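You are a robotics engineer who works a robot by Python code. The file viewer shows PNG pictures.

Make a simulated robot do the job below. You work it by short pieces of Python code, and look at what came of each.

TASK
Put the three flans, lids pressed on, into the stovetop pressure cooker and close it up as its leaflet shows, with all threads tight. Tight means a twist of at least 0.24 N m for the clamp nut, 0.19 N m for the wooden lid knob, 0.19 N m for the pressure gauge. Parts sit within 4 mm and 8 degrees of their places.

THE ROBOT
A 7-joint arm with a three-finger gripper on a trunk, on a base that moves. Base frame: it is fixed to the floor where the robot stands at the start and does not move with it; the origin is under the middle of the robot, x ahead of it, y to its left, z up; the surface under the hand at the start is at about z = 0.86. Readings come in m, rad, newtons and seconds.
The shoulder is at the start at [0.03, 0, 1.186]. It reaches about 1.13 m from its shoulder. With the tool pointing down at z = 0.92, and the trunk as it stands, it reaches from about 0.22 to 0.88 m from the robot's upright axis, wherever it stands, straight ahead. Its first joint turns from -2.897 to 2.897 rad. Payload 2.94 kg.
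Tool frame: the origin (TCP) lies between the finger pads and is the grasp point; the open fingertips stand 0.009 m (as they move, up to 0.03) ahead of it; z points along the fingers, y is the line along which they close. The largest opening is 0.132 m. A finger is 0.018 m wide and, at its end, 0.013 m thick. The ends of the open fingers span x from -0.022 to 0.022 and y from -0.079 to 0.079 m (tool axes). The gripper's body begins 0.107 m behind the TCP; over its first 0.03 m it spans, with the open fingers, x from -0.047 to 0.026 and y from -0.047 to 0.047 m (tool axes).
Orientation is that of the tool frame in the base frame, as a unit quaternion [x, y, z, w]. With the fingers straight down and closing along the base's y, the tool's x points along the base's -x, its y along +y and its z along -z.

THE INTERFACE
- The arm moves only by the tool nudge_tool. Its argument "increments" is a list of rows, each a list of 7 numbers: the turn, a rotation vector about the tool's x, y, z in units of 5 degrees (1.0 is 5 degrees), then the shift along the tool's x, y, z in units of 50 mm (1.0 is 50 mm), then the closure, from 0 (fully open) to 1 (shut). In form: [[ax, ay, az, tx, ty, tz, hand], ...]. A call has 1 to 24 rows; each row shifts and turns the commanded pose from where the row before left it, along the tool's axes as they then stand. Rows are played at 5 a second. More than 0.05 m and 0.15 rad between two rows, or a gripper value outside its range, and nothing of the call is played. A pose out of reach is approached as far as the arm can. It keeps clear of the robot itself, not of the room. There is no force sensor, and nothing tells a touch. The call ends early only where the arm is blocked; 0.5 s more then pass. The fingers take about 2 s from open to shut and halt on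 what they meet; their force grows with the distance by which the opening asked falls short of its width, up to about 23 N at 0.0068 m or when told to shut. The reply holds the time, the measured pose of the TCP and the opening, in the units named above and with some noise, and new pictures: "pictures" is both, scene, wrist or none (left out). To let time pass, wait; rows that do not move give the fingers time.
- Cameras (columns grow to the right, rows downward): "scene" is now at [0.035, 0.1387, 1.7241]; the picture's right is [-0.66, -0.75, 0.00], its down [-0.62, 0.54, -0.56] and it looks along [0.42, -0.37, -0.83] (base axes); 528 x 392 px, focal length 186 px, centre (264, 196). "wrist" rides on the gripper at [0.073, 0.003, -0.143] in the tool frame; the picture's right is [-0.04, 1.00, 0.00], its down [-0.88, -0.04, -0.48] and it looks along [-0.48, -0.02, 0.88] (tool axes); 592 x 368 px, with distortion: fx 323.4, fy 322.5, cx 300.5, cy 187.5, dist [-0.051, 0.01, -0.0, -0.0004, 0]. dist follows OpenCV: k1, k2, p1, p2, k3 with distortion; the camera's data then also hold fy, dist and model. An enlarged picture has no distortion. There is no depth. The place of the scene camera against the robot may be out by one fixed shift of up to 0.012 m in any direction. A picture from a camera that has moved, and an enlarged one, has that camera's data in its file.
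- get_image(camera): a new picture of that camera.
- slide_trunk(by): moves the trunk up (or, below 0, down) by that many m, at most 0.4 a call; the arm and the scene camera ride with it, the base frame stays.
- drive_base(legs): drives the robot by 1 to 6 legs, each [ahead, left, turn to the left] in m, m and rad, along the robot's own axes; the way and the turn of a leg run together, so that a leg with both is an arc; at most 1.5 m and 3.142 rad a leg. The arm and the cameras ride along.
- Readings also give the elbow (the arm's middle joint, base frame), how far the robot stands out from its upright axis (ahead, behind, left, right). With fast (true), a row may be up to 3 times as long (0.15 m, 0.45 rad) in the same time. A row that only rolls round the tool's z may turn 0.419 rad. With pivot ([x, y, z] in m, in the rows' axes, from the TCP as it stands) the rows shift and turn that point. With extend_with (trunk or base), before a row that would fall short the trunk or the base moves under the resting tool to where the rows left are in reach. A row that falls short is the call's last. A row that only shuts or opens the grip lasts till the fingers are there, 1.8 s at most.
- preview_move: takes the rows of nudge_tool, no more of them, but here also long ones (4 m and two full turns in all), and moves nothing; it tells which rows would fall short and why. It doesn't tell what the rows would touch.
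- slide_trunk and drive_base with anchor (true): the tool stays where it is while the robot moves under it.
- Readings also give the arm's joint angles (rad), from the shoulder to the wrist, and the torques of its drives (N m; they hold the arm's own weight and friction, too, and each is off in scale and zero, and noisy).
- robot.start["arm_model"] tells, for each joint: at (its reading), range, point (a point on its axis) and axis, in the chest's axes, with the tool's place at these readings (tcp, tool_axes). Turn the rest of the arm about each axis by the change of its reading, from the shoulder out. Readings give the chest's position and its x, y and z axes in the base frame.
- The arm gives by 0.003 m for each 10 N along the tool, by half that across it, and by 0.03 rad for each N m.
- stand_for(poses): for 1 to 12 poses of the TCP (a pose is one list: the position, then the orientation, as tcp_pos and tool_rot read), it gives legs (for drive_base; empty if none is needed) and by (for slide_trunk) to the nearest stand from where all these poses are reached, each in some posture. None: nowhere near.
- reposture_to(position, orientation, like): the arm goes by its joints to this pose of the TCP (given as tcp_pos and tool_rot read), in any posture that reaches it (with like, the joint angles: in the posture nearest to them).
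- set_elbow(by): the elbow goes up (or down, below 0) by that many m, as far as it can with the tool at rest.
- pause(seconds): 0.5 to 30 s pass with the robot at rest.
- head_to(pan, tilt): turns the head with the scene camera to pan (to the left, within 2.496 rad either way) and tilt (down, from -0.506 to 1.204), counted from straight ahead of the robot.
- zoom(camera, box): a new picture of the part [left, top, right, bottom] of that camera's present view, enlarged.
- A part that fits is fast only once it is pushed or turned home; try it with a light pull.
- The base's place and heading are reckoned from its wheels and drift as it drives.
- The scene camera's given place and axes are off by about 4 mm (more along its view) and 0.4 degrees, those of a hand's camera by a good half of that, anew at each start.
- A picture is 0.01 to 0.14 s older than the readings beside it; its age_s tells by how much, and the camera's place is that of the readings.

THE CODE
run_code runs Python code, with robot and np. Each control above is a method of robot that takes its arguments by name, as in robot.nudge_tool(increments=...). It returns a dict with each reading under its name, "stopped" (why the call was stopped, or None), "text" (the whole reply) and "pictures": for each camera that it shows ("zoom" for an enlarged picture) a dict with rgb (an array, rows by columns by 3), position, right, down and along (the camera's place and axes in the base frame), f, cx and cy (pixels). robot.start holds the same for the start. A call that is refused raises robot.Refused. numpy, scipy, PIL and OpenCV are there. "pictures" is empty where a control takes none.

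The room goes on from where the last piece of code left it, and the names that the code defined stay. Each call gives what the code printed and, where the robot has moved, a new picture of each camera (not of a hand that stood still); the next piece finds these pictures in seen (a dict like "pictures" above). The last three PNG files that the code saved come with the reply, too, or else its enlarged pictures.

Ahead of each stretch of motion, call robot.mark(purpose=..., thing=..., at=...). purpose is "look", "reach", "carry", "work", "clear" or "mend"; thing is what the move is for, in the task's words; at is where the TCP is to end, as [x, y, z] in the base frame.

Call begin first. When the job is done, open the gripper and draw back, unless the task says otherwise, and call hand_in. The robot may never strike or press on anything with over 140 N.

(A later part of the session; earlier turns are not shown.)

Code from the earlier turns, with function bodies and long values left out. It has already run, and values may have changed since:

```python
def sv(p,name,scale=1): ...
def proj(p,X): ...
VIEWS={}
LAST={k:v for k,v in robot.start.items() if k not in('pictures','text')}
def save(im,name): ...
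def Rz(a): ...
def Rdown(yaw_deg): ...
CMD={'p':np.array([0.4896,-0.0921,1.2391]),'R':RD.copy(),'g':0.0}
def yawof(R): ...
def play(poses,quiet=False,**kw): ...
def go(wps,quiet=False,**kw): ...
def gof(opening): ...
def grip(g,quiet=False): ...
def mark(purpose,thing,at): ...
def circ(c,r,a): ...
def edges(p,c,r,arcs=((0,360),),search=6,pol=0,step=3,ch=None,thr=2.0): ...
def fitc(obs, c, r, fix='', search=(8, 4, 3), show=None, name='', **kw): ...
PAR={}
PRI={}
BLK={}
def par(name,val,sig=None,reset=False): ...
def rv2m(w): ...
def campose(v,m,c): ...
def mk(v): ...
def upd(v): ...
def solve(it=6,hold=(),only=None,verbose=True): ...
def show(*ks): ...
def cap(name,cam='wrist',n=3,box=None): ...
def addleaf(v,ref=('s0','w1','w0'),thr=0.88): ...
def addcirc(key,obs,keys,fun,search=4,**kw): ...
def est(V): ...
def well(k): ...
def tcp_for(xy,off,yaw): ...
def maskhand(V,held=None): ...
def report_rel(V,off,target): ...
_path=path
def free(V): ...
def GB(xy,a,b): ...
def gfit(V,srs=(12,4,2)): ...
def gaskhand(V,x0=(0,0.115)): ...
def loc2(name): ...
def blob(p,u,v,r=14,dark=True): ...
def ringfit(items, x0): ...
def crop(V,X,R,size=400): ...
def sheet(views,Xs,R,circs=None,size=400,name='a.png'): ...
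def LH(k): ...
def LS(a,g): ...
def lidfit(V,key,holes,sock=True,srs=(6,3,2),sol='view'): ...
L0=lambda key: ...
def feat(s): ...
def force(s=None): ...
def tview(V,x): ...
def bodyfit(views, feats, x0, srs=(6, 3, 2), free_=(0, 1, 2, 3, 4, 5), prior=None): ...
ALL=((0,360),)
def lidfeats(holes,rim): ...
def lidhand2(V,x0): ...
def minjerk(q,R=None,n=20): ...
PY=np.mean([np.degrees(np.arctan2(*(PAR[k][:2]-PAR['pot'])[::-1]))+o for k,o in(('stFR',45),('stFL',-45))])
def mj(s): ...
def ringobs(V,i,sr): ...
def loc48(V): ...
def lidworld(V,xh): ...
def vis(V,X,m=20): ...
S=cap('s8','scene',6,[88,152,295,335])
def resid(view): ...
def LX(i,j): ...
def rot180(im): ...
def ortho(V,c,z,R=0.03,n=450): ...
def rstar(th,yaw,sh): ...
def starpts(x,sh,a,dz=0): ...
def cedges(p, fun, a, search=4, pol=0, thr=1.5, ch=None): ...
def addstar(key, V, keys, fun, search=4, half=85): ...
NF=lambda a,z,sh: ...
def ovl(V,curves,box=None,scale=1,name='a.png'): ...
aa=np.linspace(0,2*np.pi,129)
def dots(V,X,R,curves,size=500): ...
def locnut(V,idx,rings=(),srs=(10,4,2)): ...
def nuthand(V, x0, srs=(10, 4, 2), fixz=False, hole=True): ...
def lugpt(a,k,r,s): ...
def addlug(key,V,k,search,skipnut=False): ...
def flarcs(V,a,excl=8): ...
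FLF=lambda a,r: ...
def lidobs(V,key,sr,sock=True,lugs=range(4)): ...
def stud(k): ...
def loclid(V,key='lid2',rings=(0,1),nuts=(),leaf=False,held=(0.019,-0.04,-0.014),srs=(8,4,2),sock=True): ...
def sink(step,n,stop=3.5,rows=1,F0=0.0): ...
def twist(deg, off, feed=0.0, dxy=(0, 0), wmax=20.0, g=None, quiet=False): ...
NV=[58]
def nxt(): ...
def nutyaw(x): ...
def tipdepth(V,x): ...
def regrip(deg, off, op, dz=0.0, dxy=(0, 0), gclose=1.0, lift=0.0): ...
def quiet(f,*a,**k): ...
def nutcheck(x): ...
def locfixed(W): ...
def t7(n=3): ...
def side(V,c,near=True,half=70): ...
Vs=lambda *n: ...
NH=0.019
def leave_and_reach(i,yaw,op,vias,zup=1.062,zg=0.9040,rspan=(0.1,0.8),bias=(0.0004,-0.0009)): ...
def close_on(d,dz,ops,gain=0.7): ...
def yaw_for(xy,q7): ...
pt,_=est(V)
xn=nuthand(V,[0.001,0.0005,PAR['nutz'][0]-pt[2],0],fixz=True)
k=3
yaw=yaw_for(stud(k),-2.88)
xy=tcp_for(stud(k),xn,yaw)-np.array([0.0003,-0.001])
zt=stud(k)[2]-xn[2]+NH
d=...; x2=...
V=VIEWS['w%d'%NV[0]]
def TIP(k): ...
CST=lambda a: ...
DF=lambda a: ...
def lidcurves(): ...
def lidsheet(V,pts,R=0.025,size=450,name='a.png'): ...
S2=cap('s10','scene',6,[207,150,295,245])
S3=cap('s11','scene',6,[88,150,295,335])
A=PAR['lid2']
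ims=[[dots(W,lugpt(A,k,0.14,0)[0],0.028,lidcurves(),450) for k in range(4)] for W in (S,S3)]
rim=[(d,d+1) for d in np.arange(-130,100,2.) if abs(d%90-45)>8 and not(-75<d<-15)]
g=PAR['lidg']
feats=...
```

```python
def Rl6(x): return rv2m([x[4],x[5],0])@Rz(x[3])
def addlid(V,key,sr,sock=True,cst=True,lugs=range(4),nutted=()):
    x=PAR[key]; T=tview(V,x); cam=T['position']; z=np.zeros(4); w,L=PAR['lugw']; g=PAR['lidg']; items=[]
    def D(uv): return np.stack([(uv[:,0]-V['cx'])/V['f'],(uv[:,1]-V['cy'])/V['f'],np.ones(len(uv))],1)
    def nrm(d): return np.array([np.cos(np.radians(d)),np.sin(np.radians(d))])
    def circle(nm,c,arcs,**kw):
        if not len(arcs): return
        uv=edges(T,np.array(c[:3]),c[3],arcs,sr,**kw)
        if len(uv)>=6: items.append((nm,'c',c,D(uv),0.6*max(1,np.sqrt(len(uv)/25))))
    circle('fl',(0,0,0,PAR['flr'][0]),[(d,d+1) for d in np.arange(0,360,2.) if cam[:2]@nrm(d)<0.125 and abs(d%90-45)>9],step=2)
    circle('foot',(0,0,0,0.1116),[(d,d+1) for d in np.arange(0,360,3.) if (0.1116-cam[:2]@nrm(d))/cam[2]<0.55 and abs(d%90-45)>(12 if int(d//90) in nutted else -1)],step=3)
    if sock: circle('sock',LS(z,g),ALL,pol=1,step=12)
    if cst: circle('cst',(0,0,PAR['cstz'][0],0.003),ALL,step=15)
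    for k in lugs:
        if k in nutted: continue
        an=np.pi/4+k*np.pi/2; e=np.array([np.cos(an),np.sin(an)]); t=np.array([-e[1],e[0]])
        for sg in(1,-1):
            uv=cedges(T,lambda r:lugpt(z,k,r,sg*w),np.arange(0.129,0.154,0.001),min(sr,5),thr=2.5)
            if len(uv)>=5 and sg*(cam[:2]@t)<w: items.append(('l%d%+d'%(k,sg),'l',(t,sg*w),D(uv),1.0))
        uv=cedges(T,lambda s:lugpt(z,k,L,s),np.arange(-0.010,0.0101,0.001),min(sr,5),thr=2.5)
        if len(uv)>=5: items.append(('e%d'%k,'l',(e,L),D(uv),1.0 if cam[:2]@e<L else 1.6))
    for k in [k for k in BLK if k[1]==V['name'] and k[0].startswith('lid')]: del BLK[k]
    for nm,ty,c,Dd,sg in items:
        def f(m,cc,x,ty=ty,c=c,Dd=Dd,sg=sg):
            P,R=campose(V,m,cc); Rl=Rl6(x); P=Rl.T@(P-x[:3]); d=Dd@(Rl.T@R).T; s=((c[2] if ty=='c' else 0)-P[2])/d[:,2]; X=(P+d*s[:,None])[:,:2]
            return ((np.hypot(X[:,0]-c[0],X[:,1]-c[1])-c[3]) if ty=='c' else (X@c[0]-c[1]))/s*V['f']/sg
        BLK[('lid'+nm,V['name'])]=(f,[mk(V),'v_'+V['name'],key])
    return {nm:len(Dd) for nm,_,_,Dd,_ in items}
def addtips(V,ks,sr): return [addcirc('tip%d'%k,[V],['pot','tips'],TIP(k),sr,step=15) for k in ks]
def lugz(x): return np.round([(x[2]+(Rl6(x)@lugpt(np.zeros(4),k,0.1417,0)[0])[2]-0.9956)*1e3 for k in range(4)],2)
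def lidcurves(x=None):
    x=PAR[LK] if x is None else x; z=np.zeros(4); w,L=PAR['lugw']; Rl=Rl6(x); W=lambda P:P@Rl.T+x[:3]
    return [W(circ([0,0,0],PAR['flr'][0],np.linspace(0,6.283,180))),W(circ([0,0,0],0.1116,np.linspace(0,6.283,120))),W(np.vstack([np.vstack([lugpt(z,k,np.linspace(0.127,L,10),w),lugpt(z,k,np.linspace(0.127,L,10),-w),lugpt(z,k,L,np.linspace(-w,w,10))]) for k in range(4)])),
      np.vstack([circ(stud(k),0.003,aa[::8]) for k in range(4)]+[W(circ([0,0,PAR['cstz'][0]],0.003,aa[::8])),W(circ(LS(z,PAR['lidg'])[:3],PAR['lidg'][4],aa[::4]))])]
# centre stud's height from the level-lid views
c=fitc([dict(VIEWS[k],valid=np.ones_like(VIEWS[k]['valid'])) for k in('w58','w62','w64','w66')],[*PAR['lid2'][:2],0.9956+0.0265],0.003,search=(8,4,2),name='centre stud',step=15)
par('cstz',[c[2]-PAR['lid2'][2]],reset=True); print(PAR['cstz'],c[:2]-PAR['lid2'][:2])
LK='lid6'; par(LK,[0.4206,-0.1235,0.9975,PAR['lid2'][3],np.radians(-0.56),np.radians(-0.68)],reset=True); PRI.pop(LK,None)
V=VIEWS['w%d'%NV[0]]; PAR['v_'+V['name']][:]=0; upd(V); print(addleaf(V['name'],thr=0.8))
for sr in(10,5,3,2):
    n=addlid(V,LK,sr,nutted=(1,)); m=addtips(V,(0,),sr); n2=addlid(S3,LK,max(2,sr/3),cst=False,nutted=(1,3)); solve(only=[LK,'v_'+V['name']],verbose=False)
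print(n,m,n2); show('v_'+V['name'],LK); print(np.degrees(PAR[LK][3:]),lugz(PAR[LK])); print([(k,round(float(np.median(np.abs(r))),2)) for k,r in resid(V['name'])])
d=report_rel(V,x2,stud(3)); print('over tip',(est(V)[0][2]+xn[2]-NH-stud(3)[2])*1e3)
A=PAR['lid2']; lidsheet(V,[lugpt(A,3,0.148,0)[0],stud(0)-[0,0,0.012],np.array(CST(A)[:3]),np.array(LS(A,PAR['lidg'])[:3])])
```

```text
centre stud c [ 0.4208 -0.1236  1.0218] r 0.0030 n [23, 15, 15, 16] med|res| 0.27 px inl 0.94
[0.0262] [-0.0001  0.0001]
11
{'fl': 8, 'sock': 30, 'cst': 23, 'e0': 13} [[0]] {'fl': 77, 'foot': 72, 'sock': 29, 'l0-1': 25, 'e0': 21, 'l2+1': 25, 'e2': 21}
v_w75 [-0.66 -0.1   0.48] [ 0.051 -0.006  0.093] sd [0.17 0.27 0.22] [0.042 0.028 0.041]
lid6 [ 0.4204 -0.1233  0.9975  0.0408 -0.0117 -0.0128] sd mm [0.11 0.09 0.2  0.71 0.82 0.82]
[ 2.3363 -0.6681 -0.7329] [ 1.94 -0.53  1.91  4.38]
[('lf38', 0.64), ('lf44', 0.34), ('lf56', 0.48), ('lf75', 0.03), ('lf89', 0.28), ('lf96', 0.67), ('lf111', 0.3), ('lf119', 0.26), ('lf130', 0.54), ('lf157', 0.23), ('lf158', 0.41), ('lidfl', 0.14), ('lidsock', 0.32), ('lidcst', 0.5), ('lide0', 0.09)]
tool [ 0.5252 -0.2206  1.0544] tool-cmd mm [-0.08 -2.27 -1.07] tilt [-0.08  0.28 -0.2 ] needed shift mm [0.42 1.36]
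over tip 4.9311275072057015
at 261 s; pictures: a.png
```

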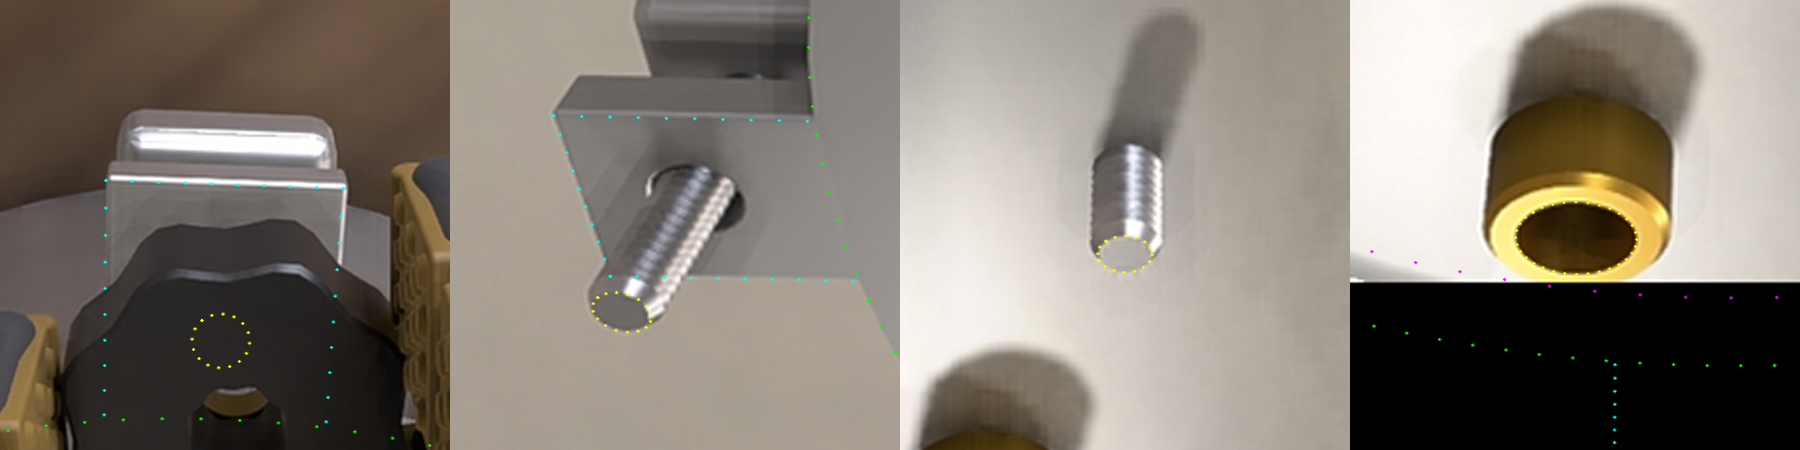

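```python
def loc6(V,tips=(),rings=(),nuts=(),leaf=True,held=(0.019,-0.04,-0.014),srs=(8,4,2),also=(),**kw):
    maskhand(V,held); nl=addleaf(V['name'],thr=0.85) if leaf else 0
    for sr in srs:
        m=[ringobs(V,i,sr) for i in rings]+[addstar('nut%d'%i,V,['nut%d'%i,'nutz','nsh'],NF,sr,half=90) for i in nuts]+addtips(V,tips,sr)
        n=addlid(V,LK,sr,**kw); solve(only=['v_'+V['name'],*also],verbose=False)
    r=np.concatenate([np.abs(r) for k,r in resid(V['name'])])
    print(' loc',nl,m,n,'v',np.round(PAR['v_'+V['name']][:3]*1e3,2),'sd',np.round(solve.sd['v_'+V['name']][:3]*1e3,2),'med %.2f'%np.median(r))
xn=x2.copy(); k=3
play(minjerk(CMD['p']+np.array([d[0]*0.9,d[1]*0.9,-0.0045]),None,n=4)); print(force())
V=cap(nxt()); loc6(V,nutted=(1,)); d=report_rel(V,xn,stud(k)); h=est(V)[0][2]+xn[2]-NH-stud(k)[2]; print('over tip',h*1e3)
if np.linalg.norm(d)<0.0012:
    p=CMD['p']+np.array([d[0]*0.8,d[1]*0.8,-0.004-h]); play(minjerk(p,None,n=3)); F=force(); print(F)
    if F[2]<3.5:
        play(minjerk(CMD['p']+[0,0,-0.0085],None,n=4)); print(force())
V=cap(nxt()); loc6(V,nutted=(1,)); d=report_rel(V,xn,stud(k)); print('nut top',est(V)[0][2]+xn[2]); nutcheck(xn); sv(VIEWS['tmp'],'a.png',2)
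```

```text
t=261.8 p [ 0.5274 -0.2184  1.049 ] err [ 1.7 -1.3 -2. ] rd [-2.4  0.7  1.3] rot [-0.1   0.32 -0.15] yaw 142.2 open 0.0325 q7 -2.89 tq [1.61, -24.16, -19.83, -11.31, 0.06, -0.15, 0.18] 
[-0.04    0.242   1.4408]
 loc 0 [] {'fl': 7, 'sock': 18, 'cst': 22, 'e0': 11} v [ 0.76  1.83 -0.99] sd [0.24 0.2  0.17] med 0.27
tool [ 0.5261 -0.2182  1.0508] tool-cmd mm [ 0.4  -1.11 -0.24] tilt [-0.1   0.29 -0.15] needed shift mm [-0.44 -1.02]
over tip 1.2611238467974406
t=262.8 p [ 0.5247 -0.2194  1.0442] err [-0.6 -1.5 -1.5] rd [0.6 0.7 0.3] rot [ 0.04  0.28 -0.09] yaw 142.2 open 0.0325 q7 -2.90 tq [-0.69, -24.02, -20.08, -11.78, -0.07, -0.02, 0.24] 
[-0.003  -0.2723  0.6323]
t=263.7 p [ 0.5242 -0.2191  1.0366] err [-1.1 -1.1 -0.6] rd [ 1.9  1.5 -0.1] rot [-0.1   0.2  -0.19] yaw 142.1 open 0.0325 q7 -2.90 tq [-0.02, -23.66, -19.5, -10.43, 0.14, 0.33, 0.2] 
[ 1.1046 -1.3584  1.0772]
 loc 8 [] {'fl': 7, 'cst': 24, 'e0': 10} v [-0.4  -0.86 -0.93] sd [0.14 0.24 0.14] med 0.29
tool [ 0.5253 -0.2195  1.0371] tool-cmd mm [-0.06 -1.6  -0.18] tilt [-0.12  0.25 -0.21] needed shift mm [0.36 0.29]
nut top 1.0204612514882274
     nut in hand [0.32 0.62] yaw 0.8 tip depth 6.47
at 264 s; pictures: scene, wrist, a.png
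```

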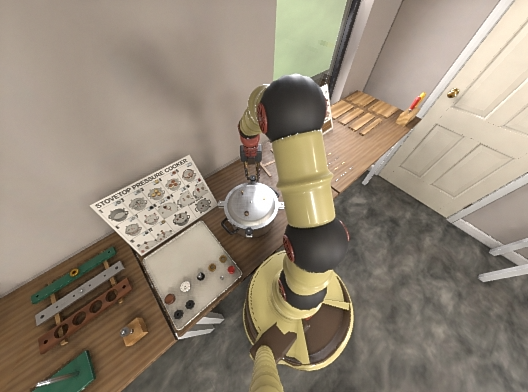

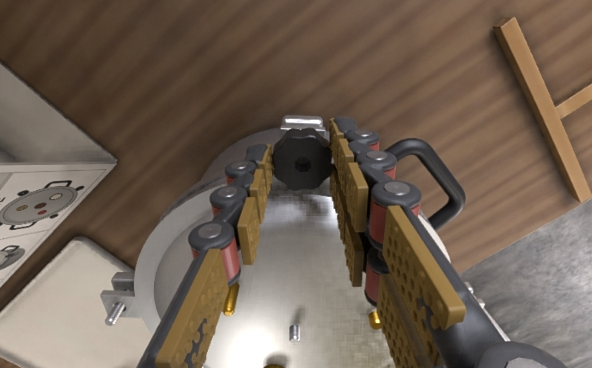

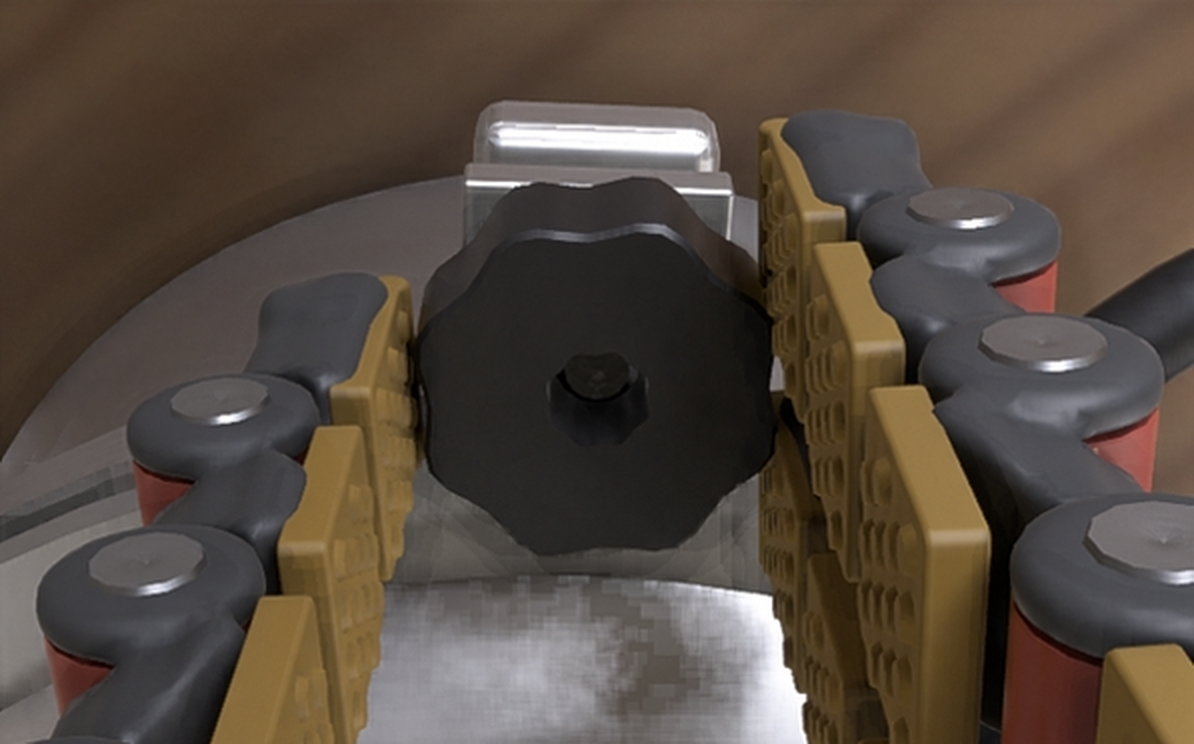

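```python
mark('work','clamp nut',[*stud(k)[:2],1.0335]); OFF=(0.0004,0.0006)
r=twist(331,OFF,feed=0.002,wmax=23); tot=331; y,td=nutcheck(xn)
def lidscene(name,nutted):
    W=cap(name,'scene',6,[130,150,295,290]); addleaf(name); key='lid_'+name; par(key,PAR[LK],[0.001,0.001,0.01,0.01,1,1],reset=True)
    solve(only=['v_'+name],verbose=False)
    for sr in(5,3,2): n=addlid(W,key,sr,cst=False,nutted=nutted); solve(only=[key],verbose=False)
    print('  lid',np.round(PAR[key][:3],4),np.round(np.degrees(PAR[key][3:]),2),'lugs',lugz(PAR[key]),n); return W,PAR[key]
W,x=lidscene('s12',(1,3)); save(crop(W,np.array([*PAR['pot'],1.0]),0.2,900)['rgb'],'a.png')
```

```text
t 267.3 yaw 171.3 q7 2.88 lag -0.20 z cmd 1.0352 meas 1.0349 open 0.0325 F [ 0.9 -1.3  2.3] t7 -0.03
     nut in hand [0.29 0.67] yaw 0.7 tip depth 5.23
  lid [ 0.4206 -0.1233  0.997 ] [ 2.3  -0.68 -0.78] lugs [ 1.47 -1.14  1.34  3.96] {'fl': 77, 'foot': 77, 'sock': 24, 'l0-1': 25, 'e0': 19, 'l2+1': 25, 'e2': 12}
at 267 s; pictures: scene, wrist, a.png
```

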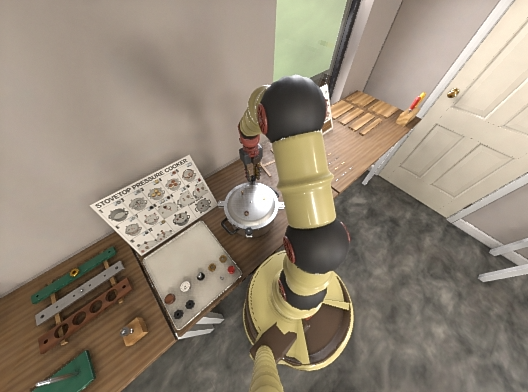

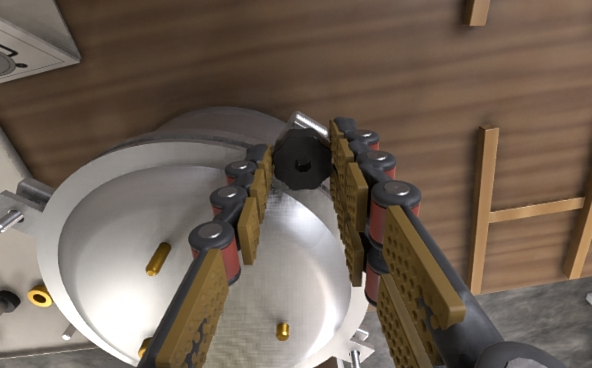

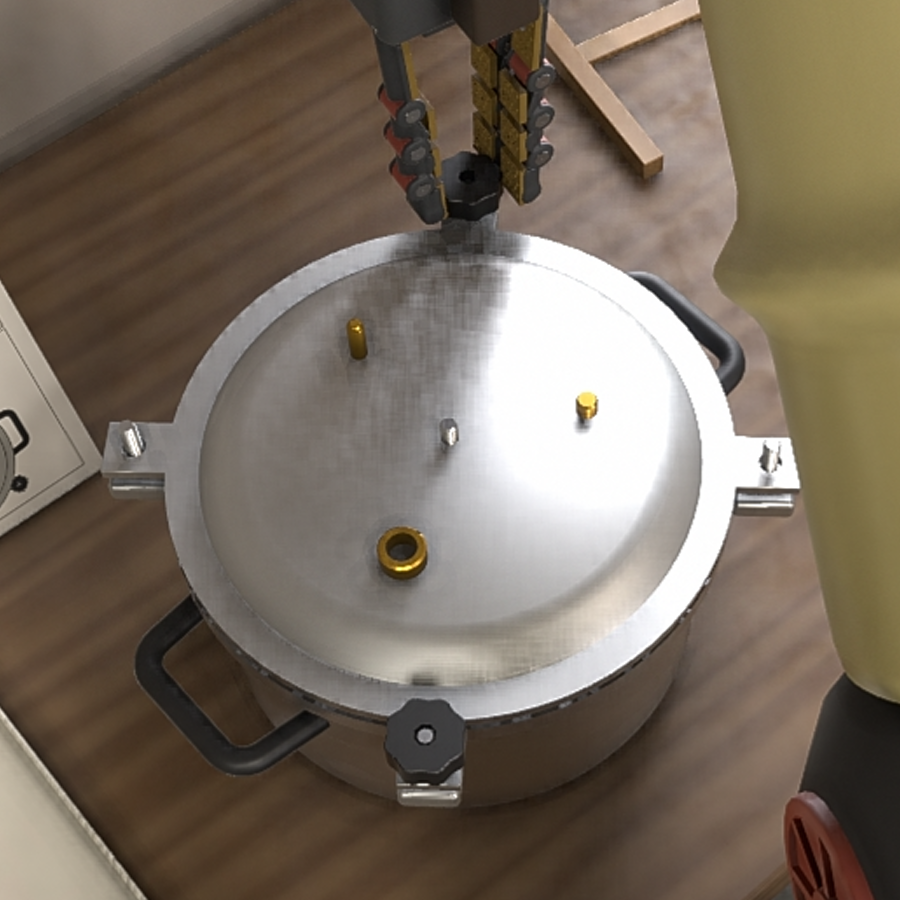

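```python
def nutany(z):
    V=cap('tmp',box=[205,100,400,222]); best=None
    for a0 in(0,15,30):
        y=quiet(nuthand,V,[0.0006,0.0006,z,np.radians(a0)],srs=(12,4,2),fixz=True); H=nuthand.H; sh=PAR['nsh']
        e=np.vstack([cedges(H,lambda a:starpts(y,sh,a),np.radians(np.arange(-62,63,3.)),3),cedges(H,lambda a:starpts(y,sh,a,-0.013),np.radians(np.arange(125,236,3.)),3)])
        P=proj(H,np.vstack([starpts(y,sh,np.radians(np.arange(-70,70,.25))),starpts(y,sh,np.radians(np.arange(115,245,.25)),-0.013)]))
        sc=np.sum(np.linalg.norm(e[:,None]-P[None],axis=2).min(1)<0.8)
        if best is None or sc>best[0]: best=(sc,y)
    y=best[1]; y[3]=(y[3]+np.pi/8)%(np.pi/4)-np.pi/8; b=quiet(tipdepth,V,y)[0]
    print('     nut in hand',np.round(y[:2]*1e3,2),'yaw %.1f'%np.degrees(y[3]),'abs %.1f'%((yawof(CMD['R'])+np.degrees(y[3]))%45),'tip depth',b and float(b[0]),'score',best[0]); return y,(b and float(b[0]))
for i in range(2):
    regrip(330,OFF,0.040,lift=0.0022 if i==0 else 0); y,td=nutany(-0.0186)
    r=twist(330,OFF,feed=0.00115,wmax=23); tot+=330; y,td=nutany(-0.0186)
    W,x=lidscene('s%d'%(13+i),(1,3))
    if r['joint torques'][6]-0.241>0.2: break
sv(VIEWS['tmp'],'a.png',2)
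```

```text
regrip t 272.5 yaw 141.3 q7 -2.89 open 0.0317 F [-2.7 -1.9  0.5] t7 0.05 
     nut in hand [-0.03  0.16] yaw -14.9 abs 36.4 tip depth 5.32 score 70
  t 276.1 yaw 171.3 q7 2.88 lag -0.12 z cmd 1.0363 meas 1.0353 open 0.0317 F [-0.8 -3.5  1.2] t7 0.05
     nut in hand [-0.15  0.19] yaw -14.6 abs 21.7 tip depth 4.09 score 70
  lid [ 0.4201 -0.1235  0.9969] [ 2.14 -0.49 -0.58] lugs [ 1.42 -0.53  1.28  3.22] {'fl': 77, 'foot': 73, 'sock': 25, 'l0-1': 25, 'e0': 21, 'l2+1': 25, 'e2': 18}
  regrip t 281.2 yaw 141.3 q7 -2.89 open 0.0328 F [-2.4 -2.1 -0.8] t7 -0.10 
     nut in hand [ 0.77 -0.15] yaw 15.2 abs 21.5 tip depth 4.18 score 47
  t 284.8 yaw 171.3 q7 2.88 lag -0.23 z cmd 1.0351 meas 1.0335 open 0.0312 F [ 0.3 -4.1 -3.5] t7 -0.03
     nut in hand [ 1.02 -0.22] yaw 22.4 abs 13.7 tip depth 3.0 score 52
  lid [ 0.42   -0.1236  0.9964] [ 2.12 -0.29 -0.41] lugs [ 0.99 -0.42  0.65  2.06] {'fl': 77, 'foot': 78, 'sock': 25, 'l0-1': 25, 'e0': 21, 'l2+1': 25, 'e2': 20}
at 285 s; pictures: scene, wrist, a.png
```

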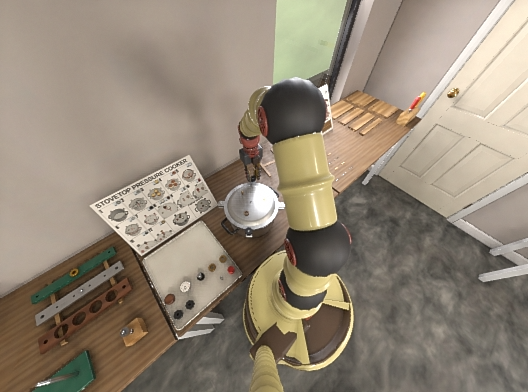

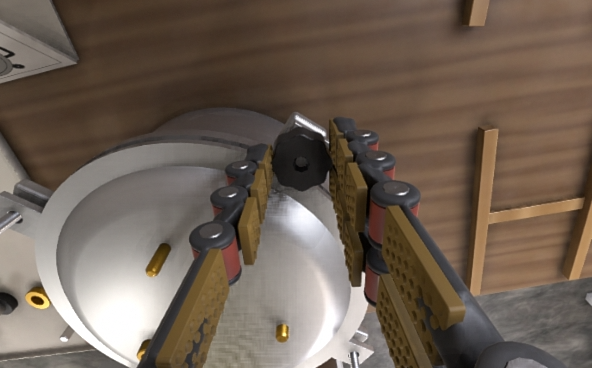

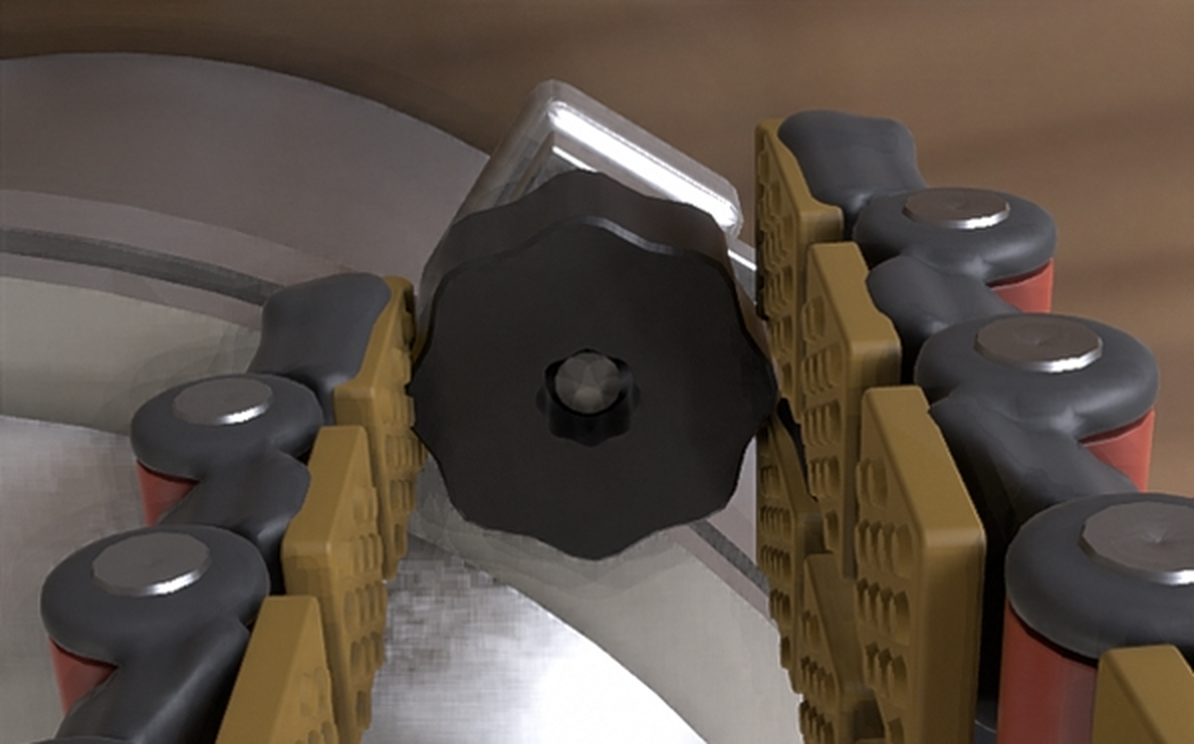

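```python
regrip(330,OFF,0.040,lift=0.0006); y,td=nutany(-0.0186)
r=twist(330,OFF,feed=0.00115,wmax=23); tot+=330; y,td=nutany(-0.0186); W,x=lidscene('s15',(1,3))
if r['joint torques'][6]-0.241<0.2:
    regrip(330,OFF,0.040,lift=0.0008); y0,td=nutany(-0.019)
    for deg in (200,45,45,40):
        r=twist(deg,OFF,feed=0.00125*deg/360,wmax=23); tot+=deg; y,td=nutany(-0.019)
        if r['joint torques'][6]-0.241>0.2: break
    W,x=lidscene('s16',(1,3))
print(tot); sv(VIEWS['tmp'],'a.png',2)
```

```text
regrip t 290.3 yaw 141.3 q7 -2.88 open 0.0324 F [0.8 1.2 1.2] t7 0.10 
     nut in hand [0.19 0.37] yaw 7.7 abs 14.0 tip depth 3.01 score 73
  t 293.9 yaw 171.3 q7 2.88 lag 0.05 z cmd 1.0346 meas 1.0338 open 0.0320 F [ 2.4 -4.9 -1.8] t7 0.06
     nut in hand [1.11 0.48] yaw 10.6 abs 2.0 tip depth 1.81 score 67
  lid [ 0.4199 -0.1236  0.9962] [ 2.11 -0.17 -0.2 ] lugs [ 0.62 -0.06  0.55  1.23] {'fl': 77, 'foot': 76, 'sock': 27, 'l0-1': 25, 'e0': 21, 'l2+1': 25, 'e2': 19}
  regrip t 299.3 yaw 141.3 q7 -2.88 open 0.0325 F [ 1.  -1.  -0.9] t7 0.07 
     nut in hand [0.45 0.63] yaw -4.7 abs 1.6 tip depth 1.89 score 73
  t 302.0 yaw -58.7 q7 0.60 lag 0.15 z cmd 1.0347 meas 1.0336 open 0.0314 F [-0.5  3.  -0.3] t7 0.22
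     nut in hand [ 3.17 -0.03] yaw 21.5 abs 7.8 tip depth 1.4 score 71
  lid [ 0.4199 -0.1236  0.9961] [ 2.05 -0.11 -0.11] lugs [0.5  0.14 0.52 0.88] {'fl': 77, 'foot': 74, 'sock': 27, 'l0-1': 23, 'e0': 21, 'l2+1': 25, 'e2': 21}
1521
at 302 s; pictures: scene, wrist, a.png
```

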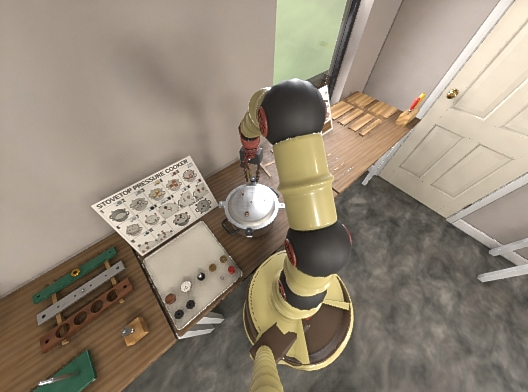

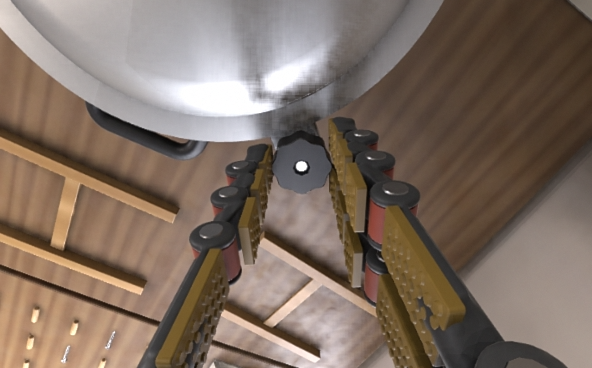

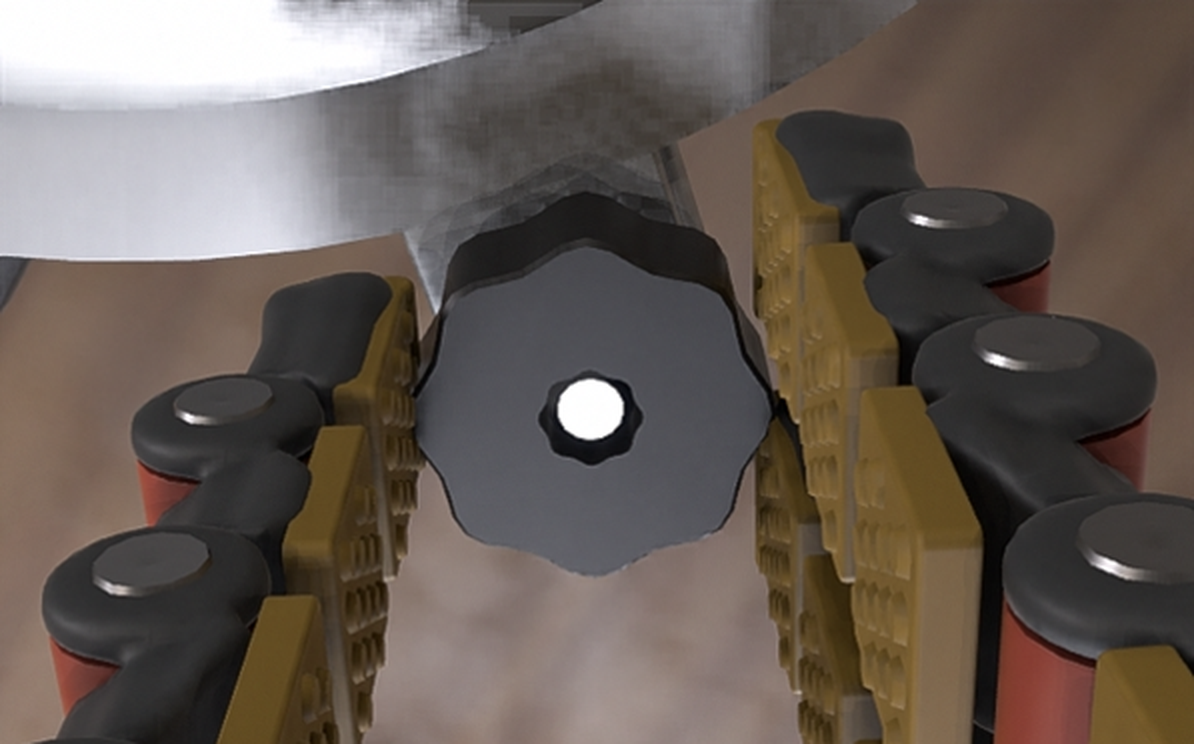

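```python
def absang(y): return (yawof(CMD['R'])+np.degrees(y[3]))%45
def finish(z,step=15,nmax=8,y=None,q7max=2.9):
    a0=absang(y); still=0; T=[]
    for i in range(nmax):
        if LAST['joint angles'][6]+np.radians(step)>q7max: print('wrist at its end'); return False,y
        r=twist(step,OFF,feed=0.00003); y,td=nutany(z); a=absang(y); da=(a0-a+10)%45-10; a0=a; T.append(r['joint torques'][6]-0.241); print('     nut turned %.1f'%da)
        still=still+1 if da<2.5 else 0
        if (still>=1 and T[-1]>0.4) or (still>=2 and np.mean(T[-still:])>0.33) or still>=3: return True,y
    return False,y
ok,y=finish(-0.019,y=y); print(ok); sv(VIEWS['tmp'],'a.png',2)
```

```text
t 302.8 yaw -73.7 q7 0.86 lag -0.02 z cmd 1.0347 meas 1.0339 open 0.0327 F [ 1.5 -0.9  3.2] t7 0.11
     nut in hand [0.52 0.33] yaw -8.6 abs 7.8 tip depth 1.5 score 73
     nut turned 0.0
  t 303.6 yaw -88.7 q7 1.12 lag 0.36 z cmd 1.0346 meas 1.0340 open 0.0321 F [-0.2 -2.5 -0.2] t7 0.27
     nut in hand [1.31 0.7 ] yaw 6.0 abs 7.4 tip depth 1.41 score 75
     nut turned 0.4
  t 304.3 yaw -103.7 q7 1.38 lag 0.24 z cmd 1.0346 meas 1.0337 open 0.0310 F [ 1.9  1.3 -0.2] t7 0.17
     nut in hand [3.19 0.07] yaw 21.1 abs 7.4 tip depth 1.42 score 75
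     nut turned -0.0
True
at 304 s; pictures: scene, wrist, a.png
```

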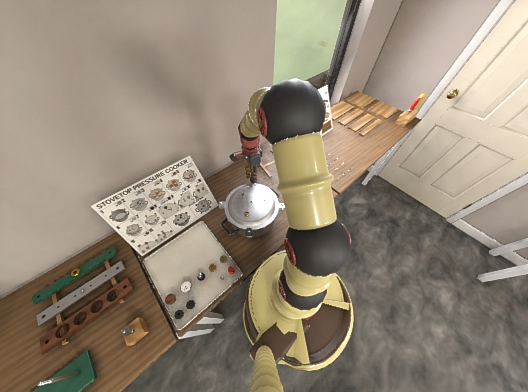

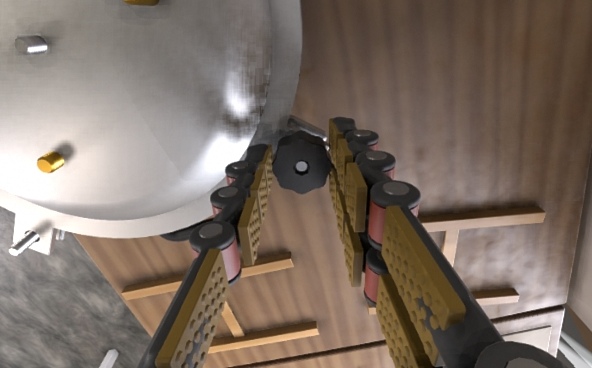

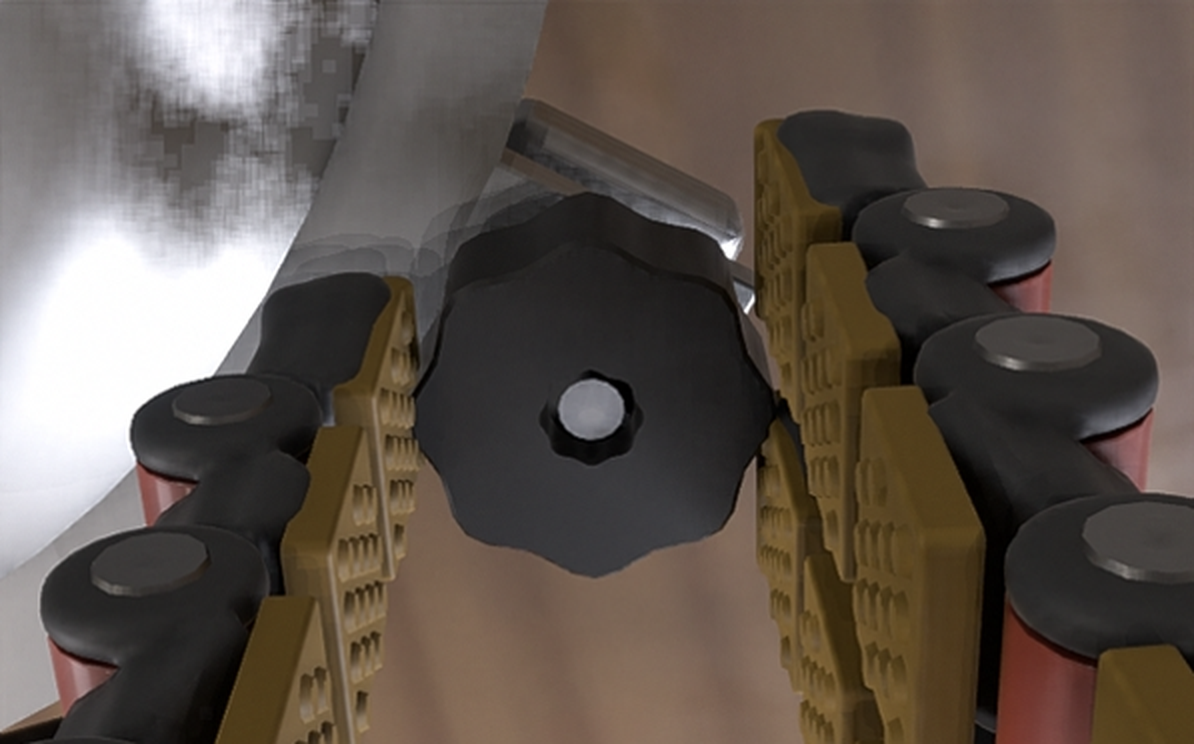

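```python
for i in range(4):
    r=twist(3,OFF); y,td=nutany(-0.019)
    if r['joint torques'][6]-0.241>0.42: break
sv(VIEWS['tmp'],'a.png',2)
```

```text
t 304.7 yaw -106.7 q7 1.42 lag 1.20 z cmd 1.0346 meas 1.0335 open 0.0317 F [ 2.8 -0.4 -0.1] t7 0.54
     nut in hand [ 3.28 -0.06] yaw -21.7 abs 6.6 tip depth 1.41 score 75
at 305 s; pictures: scene, wrist, a.png
```

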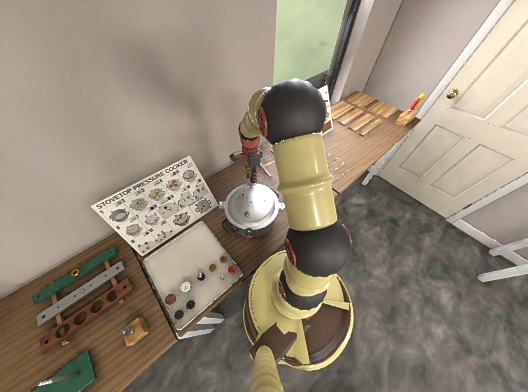

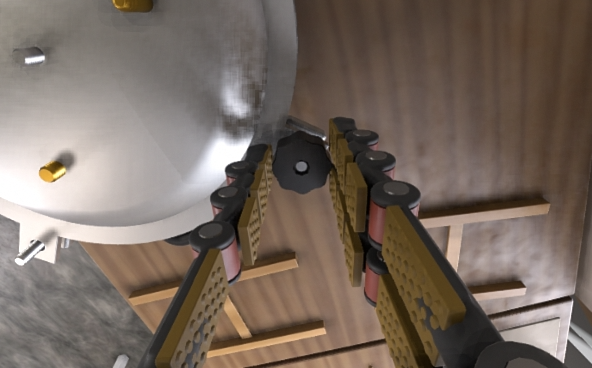

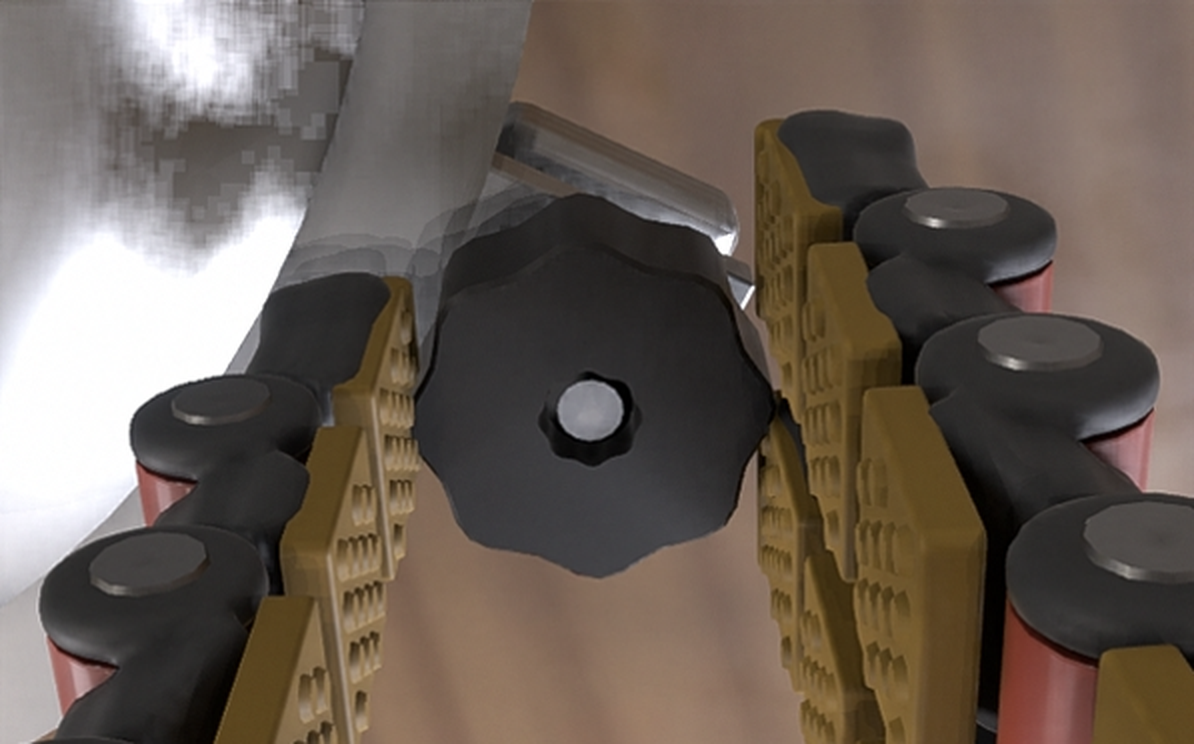

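```python
def pathy(wps,dyaw,g=None,rspan=(0,1),gspan=(0,1),blend=0.04,v=0.044,n=None):
    # as path(), with a turn about the upright of any size and sign
    R0=CMD['R']; need=abs(np.radians(dyaw))/(rspan[1]-rspan[0])
    for nmin in range(2,60):
        out=_path(wps,R=None,g=g,v=v,blend=blend,gspan=gspan,nmin=nmin); m=len(out); st=np.r_[0.45,np.ones(m-3),0.55,0.25]
        if need/st.sum()<=0.146: break
    S=np.cumsum(st)/st.sum()
    return [(p,Rz(np.radians(dyaw)*np.clip((s-rspan[0])/(rspan[1]-rspan[0]),0,1))@R0,gg) for (p,_,gg),s in zip(out,S)]
def yaw_now(): 
    y=yawof(CMD['R']); u=yaw_for(CMD['p'],LAST['joint angles'][6]); return y+360*np.round((u-y)/360)
i=2; xy=tcp_for(PAR['nut%d'%i],(0.001,0.0005),90)-np.array([0.0004,-0.0015])
mark('clear','clamp nut',[*CMD['p'][:2],1.07]); grip(gof(0.043),True)
mark('reach','clamp nut',[*xy,0.9045])
y0=yaw_now(); P=pathy([(*CMD['p'][:2],1.085),(0.36,0.08,1.085),(*xy,1.0),(*xy,0.958)],172,g=gof(0.042),rspan=(0.02,1),blend=0.04); print(y0,len(P))
play(P)
V=cap(nxt()); maskhand(V); locnut(V,(2,3)); p,R=est(V); print(np.round((p-CMD['p'])*1e3,2)); sv(V,'a.png')
```

```text
-106.68439239883634 23
t=311.3 p [0.2759 0.3155 0.9583] err [ 1.2 -0.9  0.3] rd [-1.3  0.5 -0.5] rot [-0.23  0.07 -0.01] yaw 65.3 open 0.0430 q7 -0.23 tq [0.8, -17.08, -18.13, -8.19, 0.16, -0.07, 0.26] 
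[51, 27] [ 0.01 -0.3   0.28] [0.25 0.26 0.28]
[ 1.22 -0.91 -0.05]
at 311 s; pictures: scene, wrist, a.png
```

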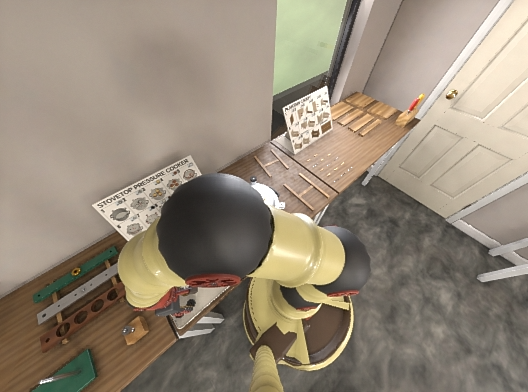

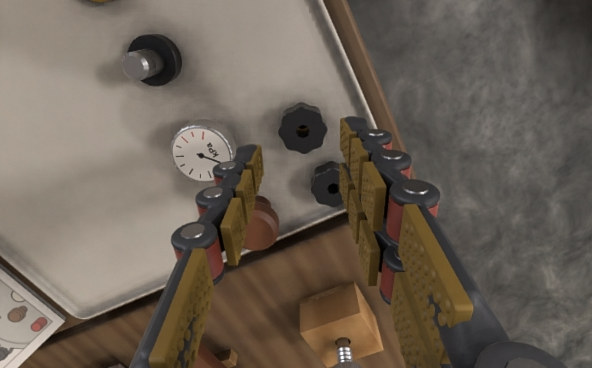

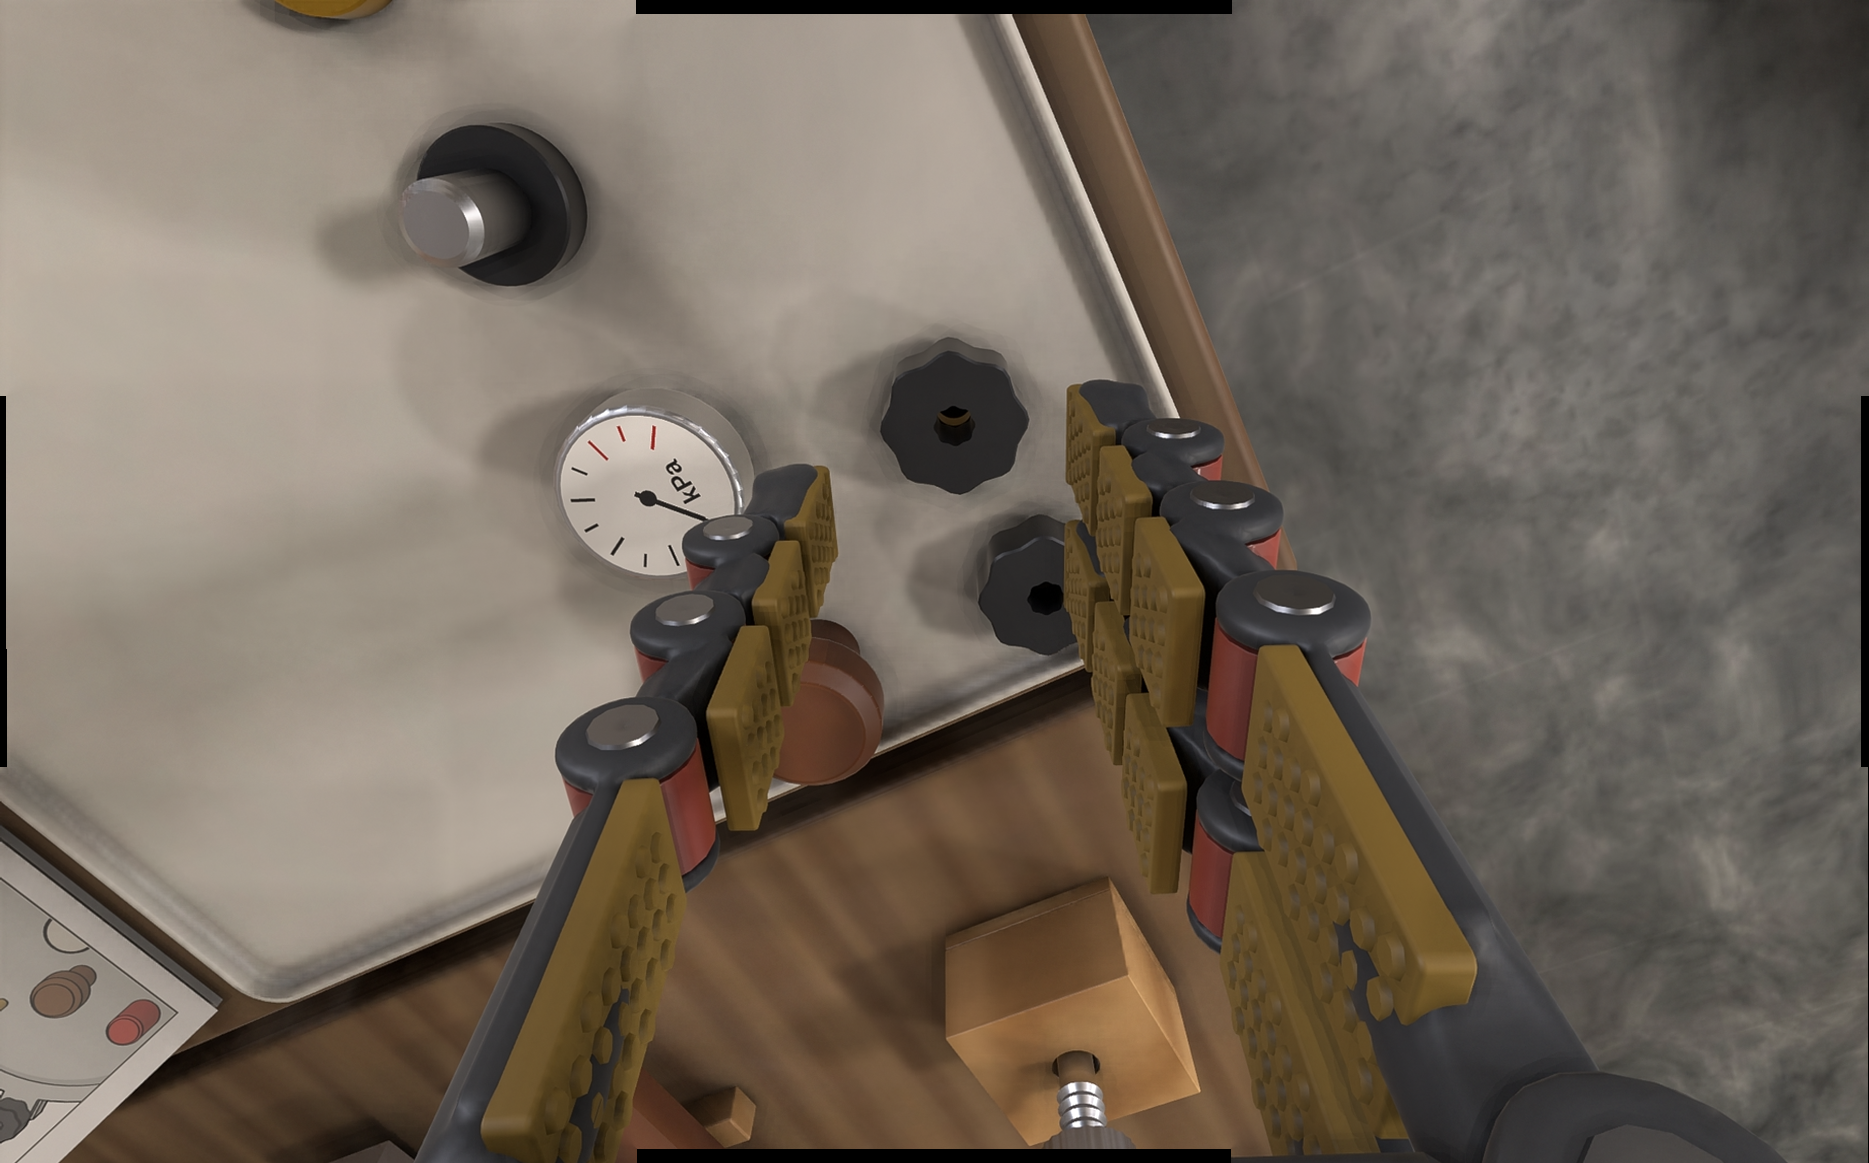

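```python
xy=tcp_for(PAR['nut2'],(0.001,0.0003),100)-np.array([0.0011,-0.0018])
play(pathy([(*xy,0.9052)],100-yaw_now(),rspan=(0,0.62),v=0.008))
V=cap(nxt()); maskhand(V); locnut(V,(2,3)); d=report_rel(V,(0.001,0.0003),PAR['nut2']); pz=est(V)[0][2]
save(crop(free(V),np.array([0,0,-0.02]),0.07,800)['rgb'],'a.png')
```

```text
t=313.5 p [0.2728 0.315  0.9036] err [-1.1 -1.7 -1.6] rd [-0.6  0.7  0.3] rot [-0.22  0.05 -0.01] yaw 100.0 open 0.0430 q7 -0.83 tq [1.12, -18.17, -18.42, -7.51, -0.04, -0.06, 0.16] 
[51, 51] [-1.04 -0.04 -0.44] [0.19 0.18 0.17]
tool [0.2739 0.3153 0.9042] tool-cmd mm [-0.04 -1.41 -1.03] tilt [-0.07  0.04 -0.  ] needed shift mm [ 1.14 -0.39]
at 314 s; pictures: scene, wrist, a.png
```

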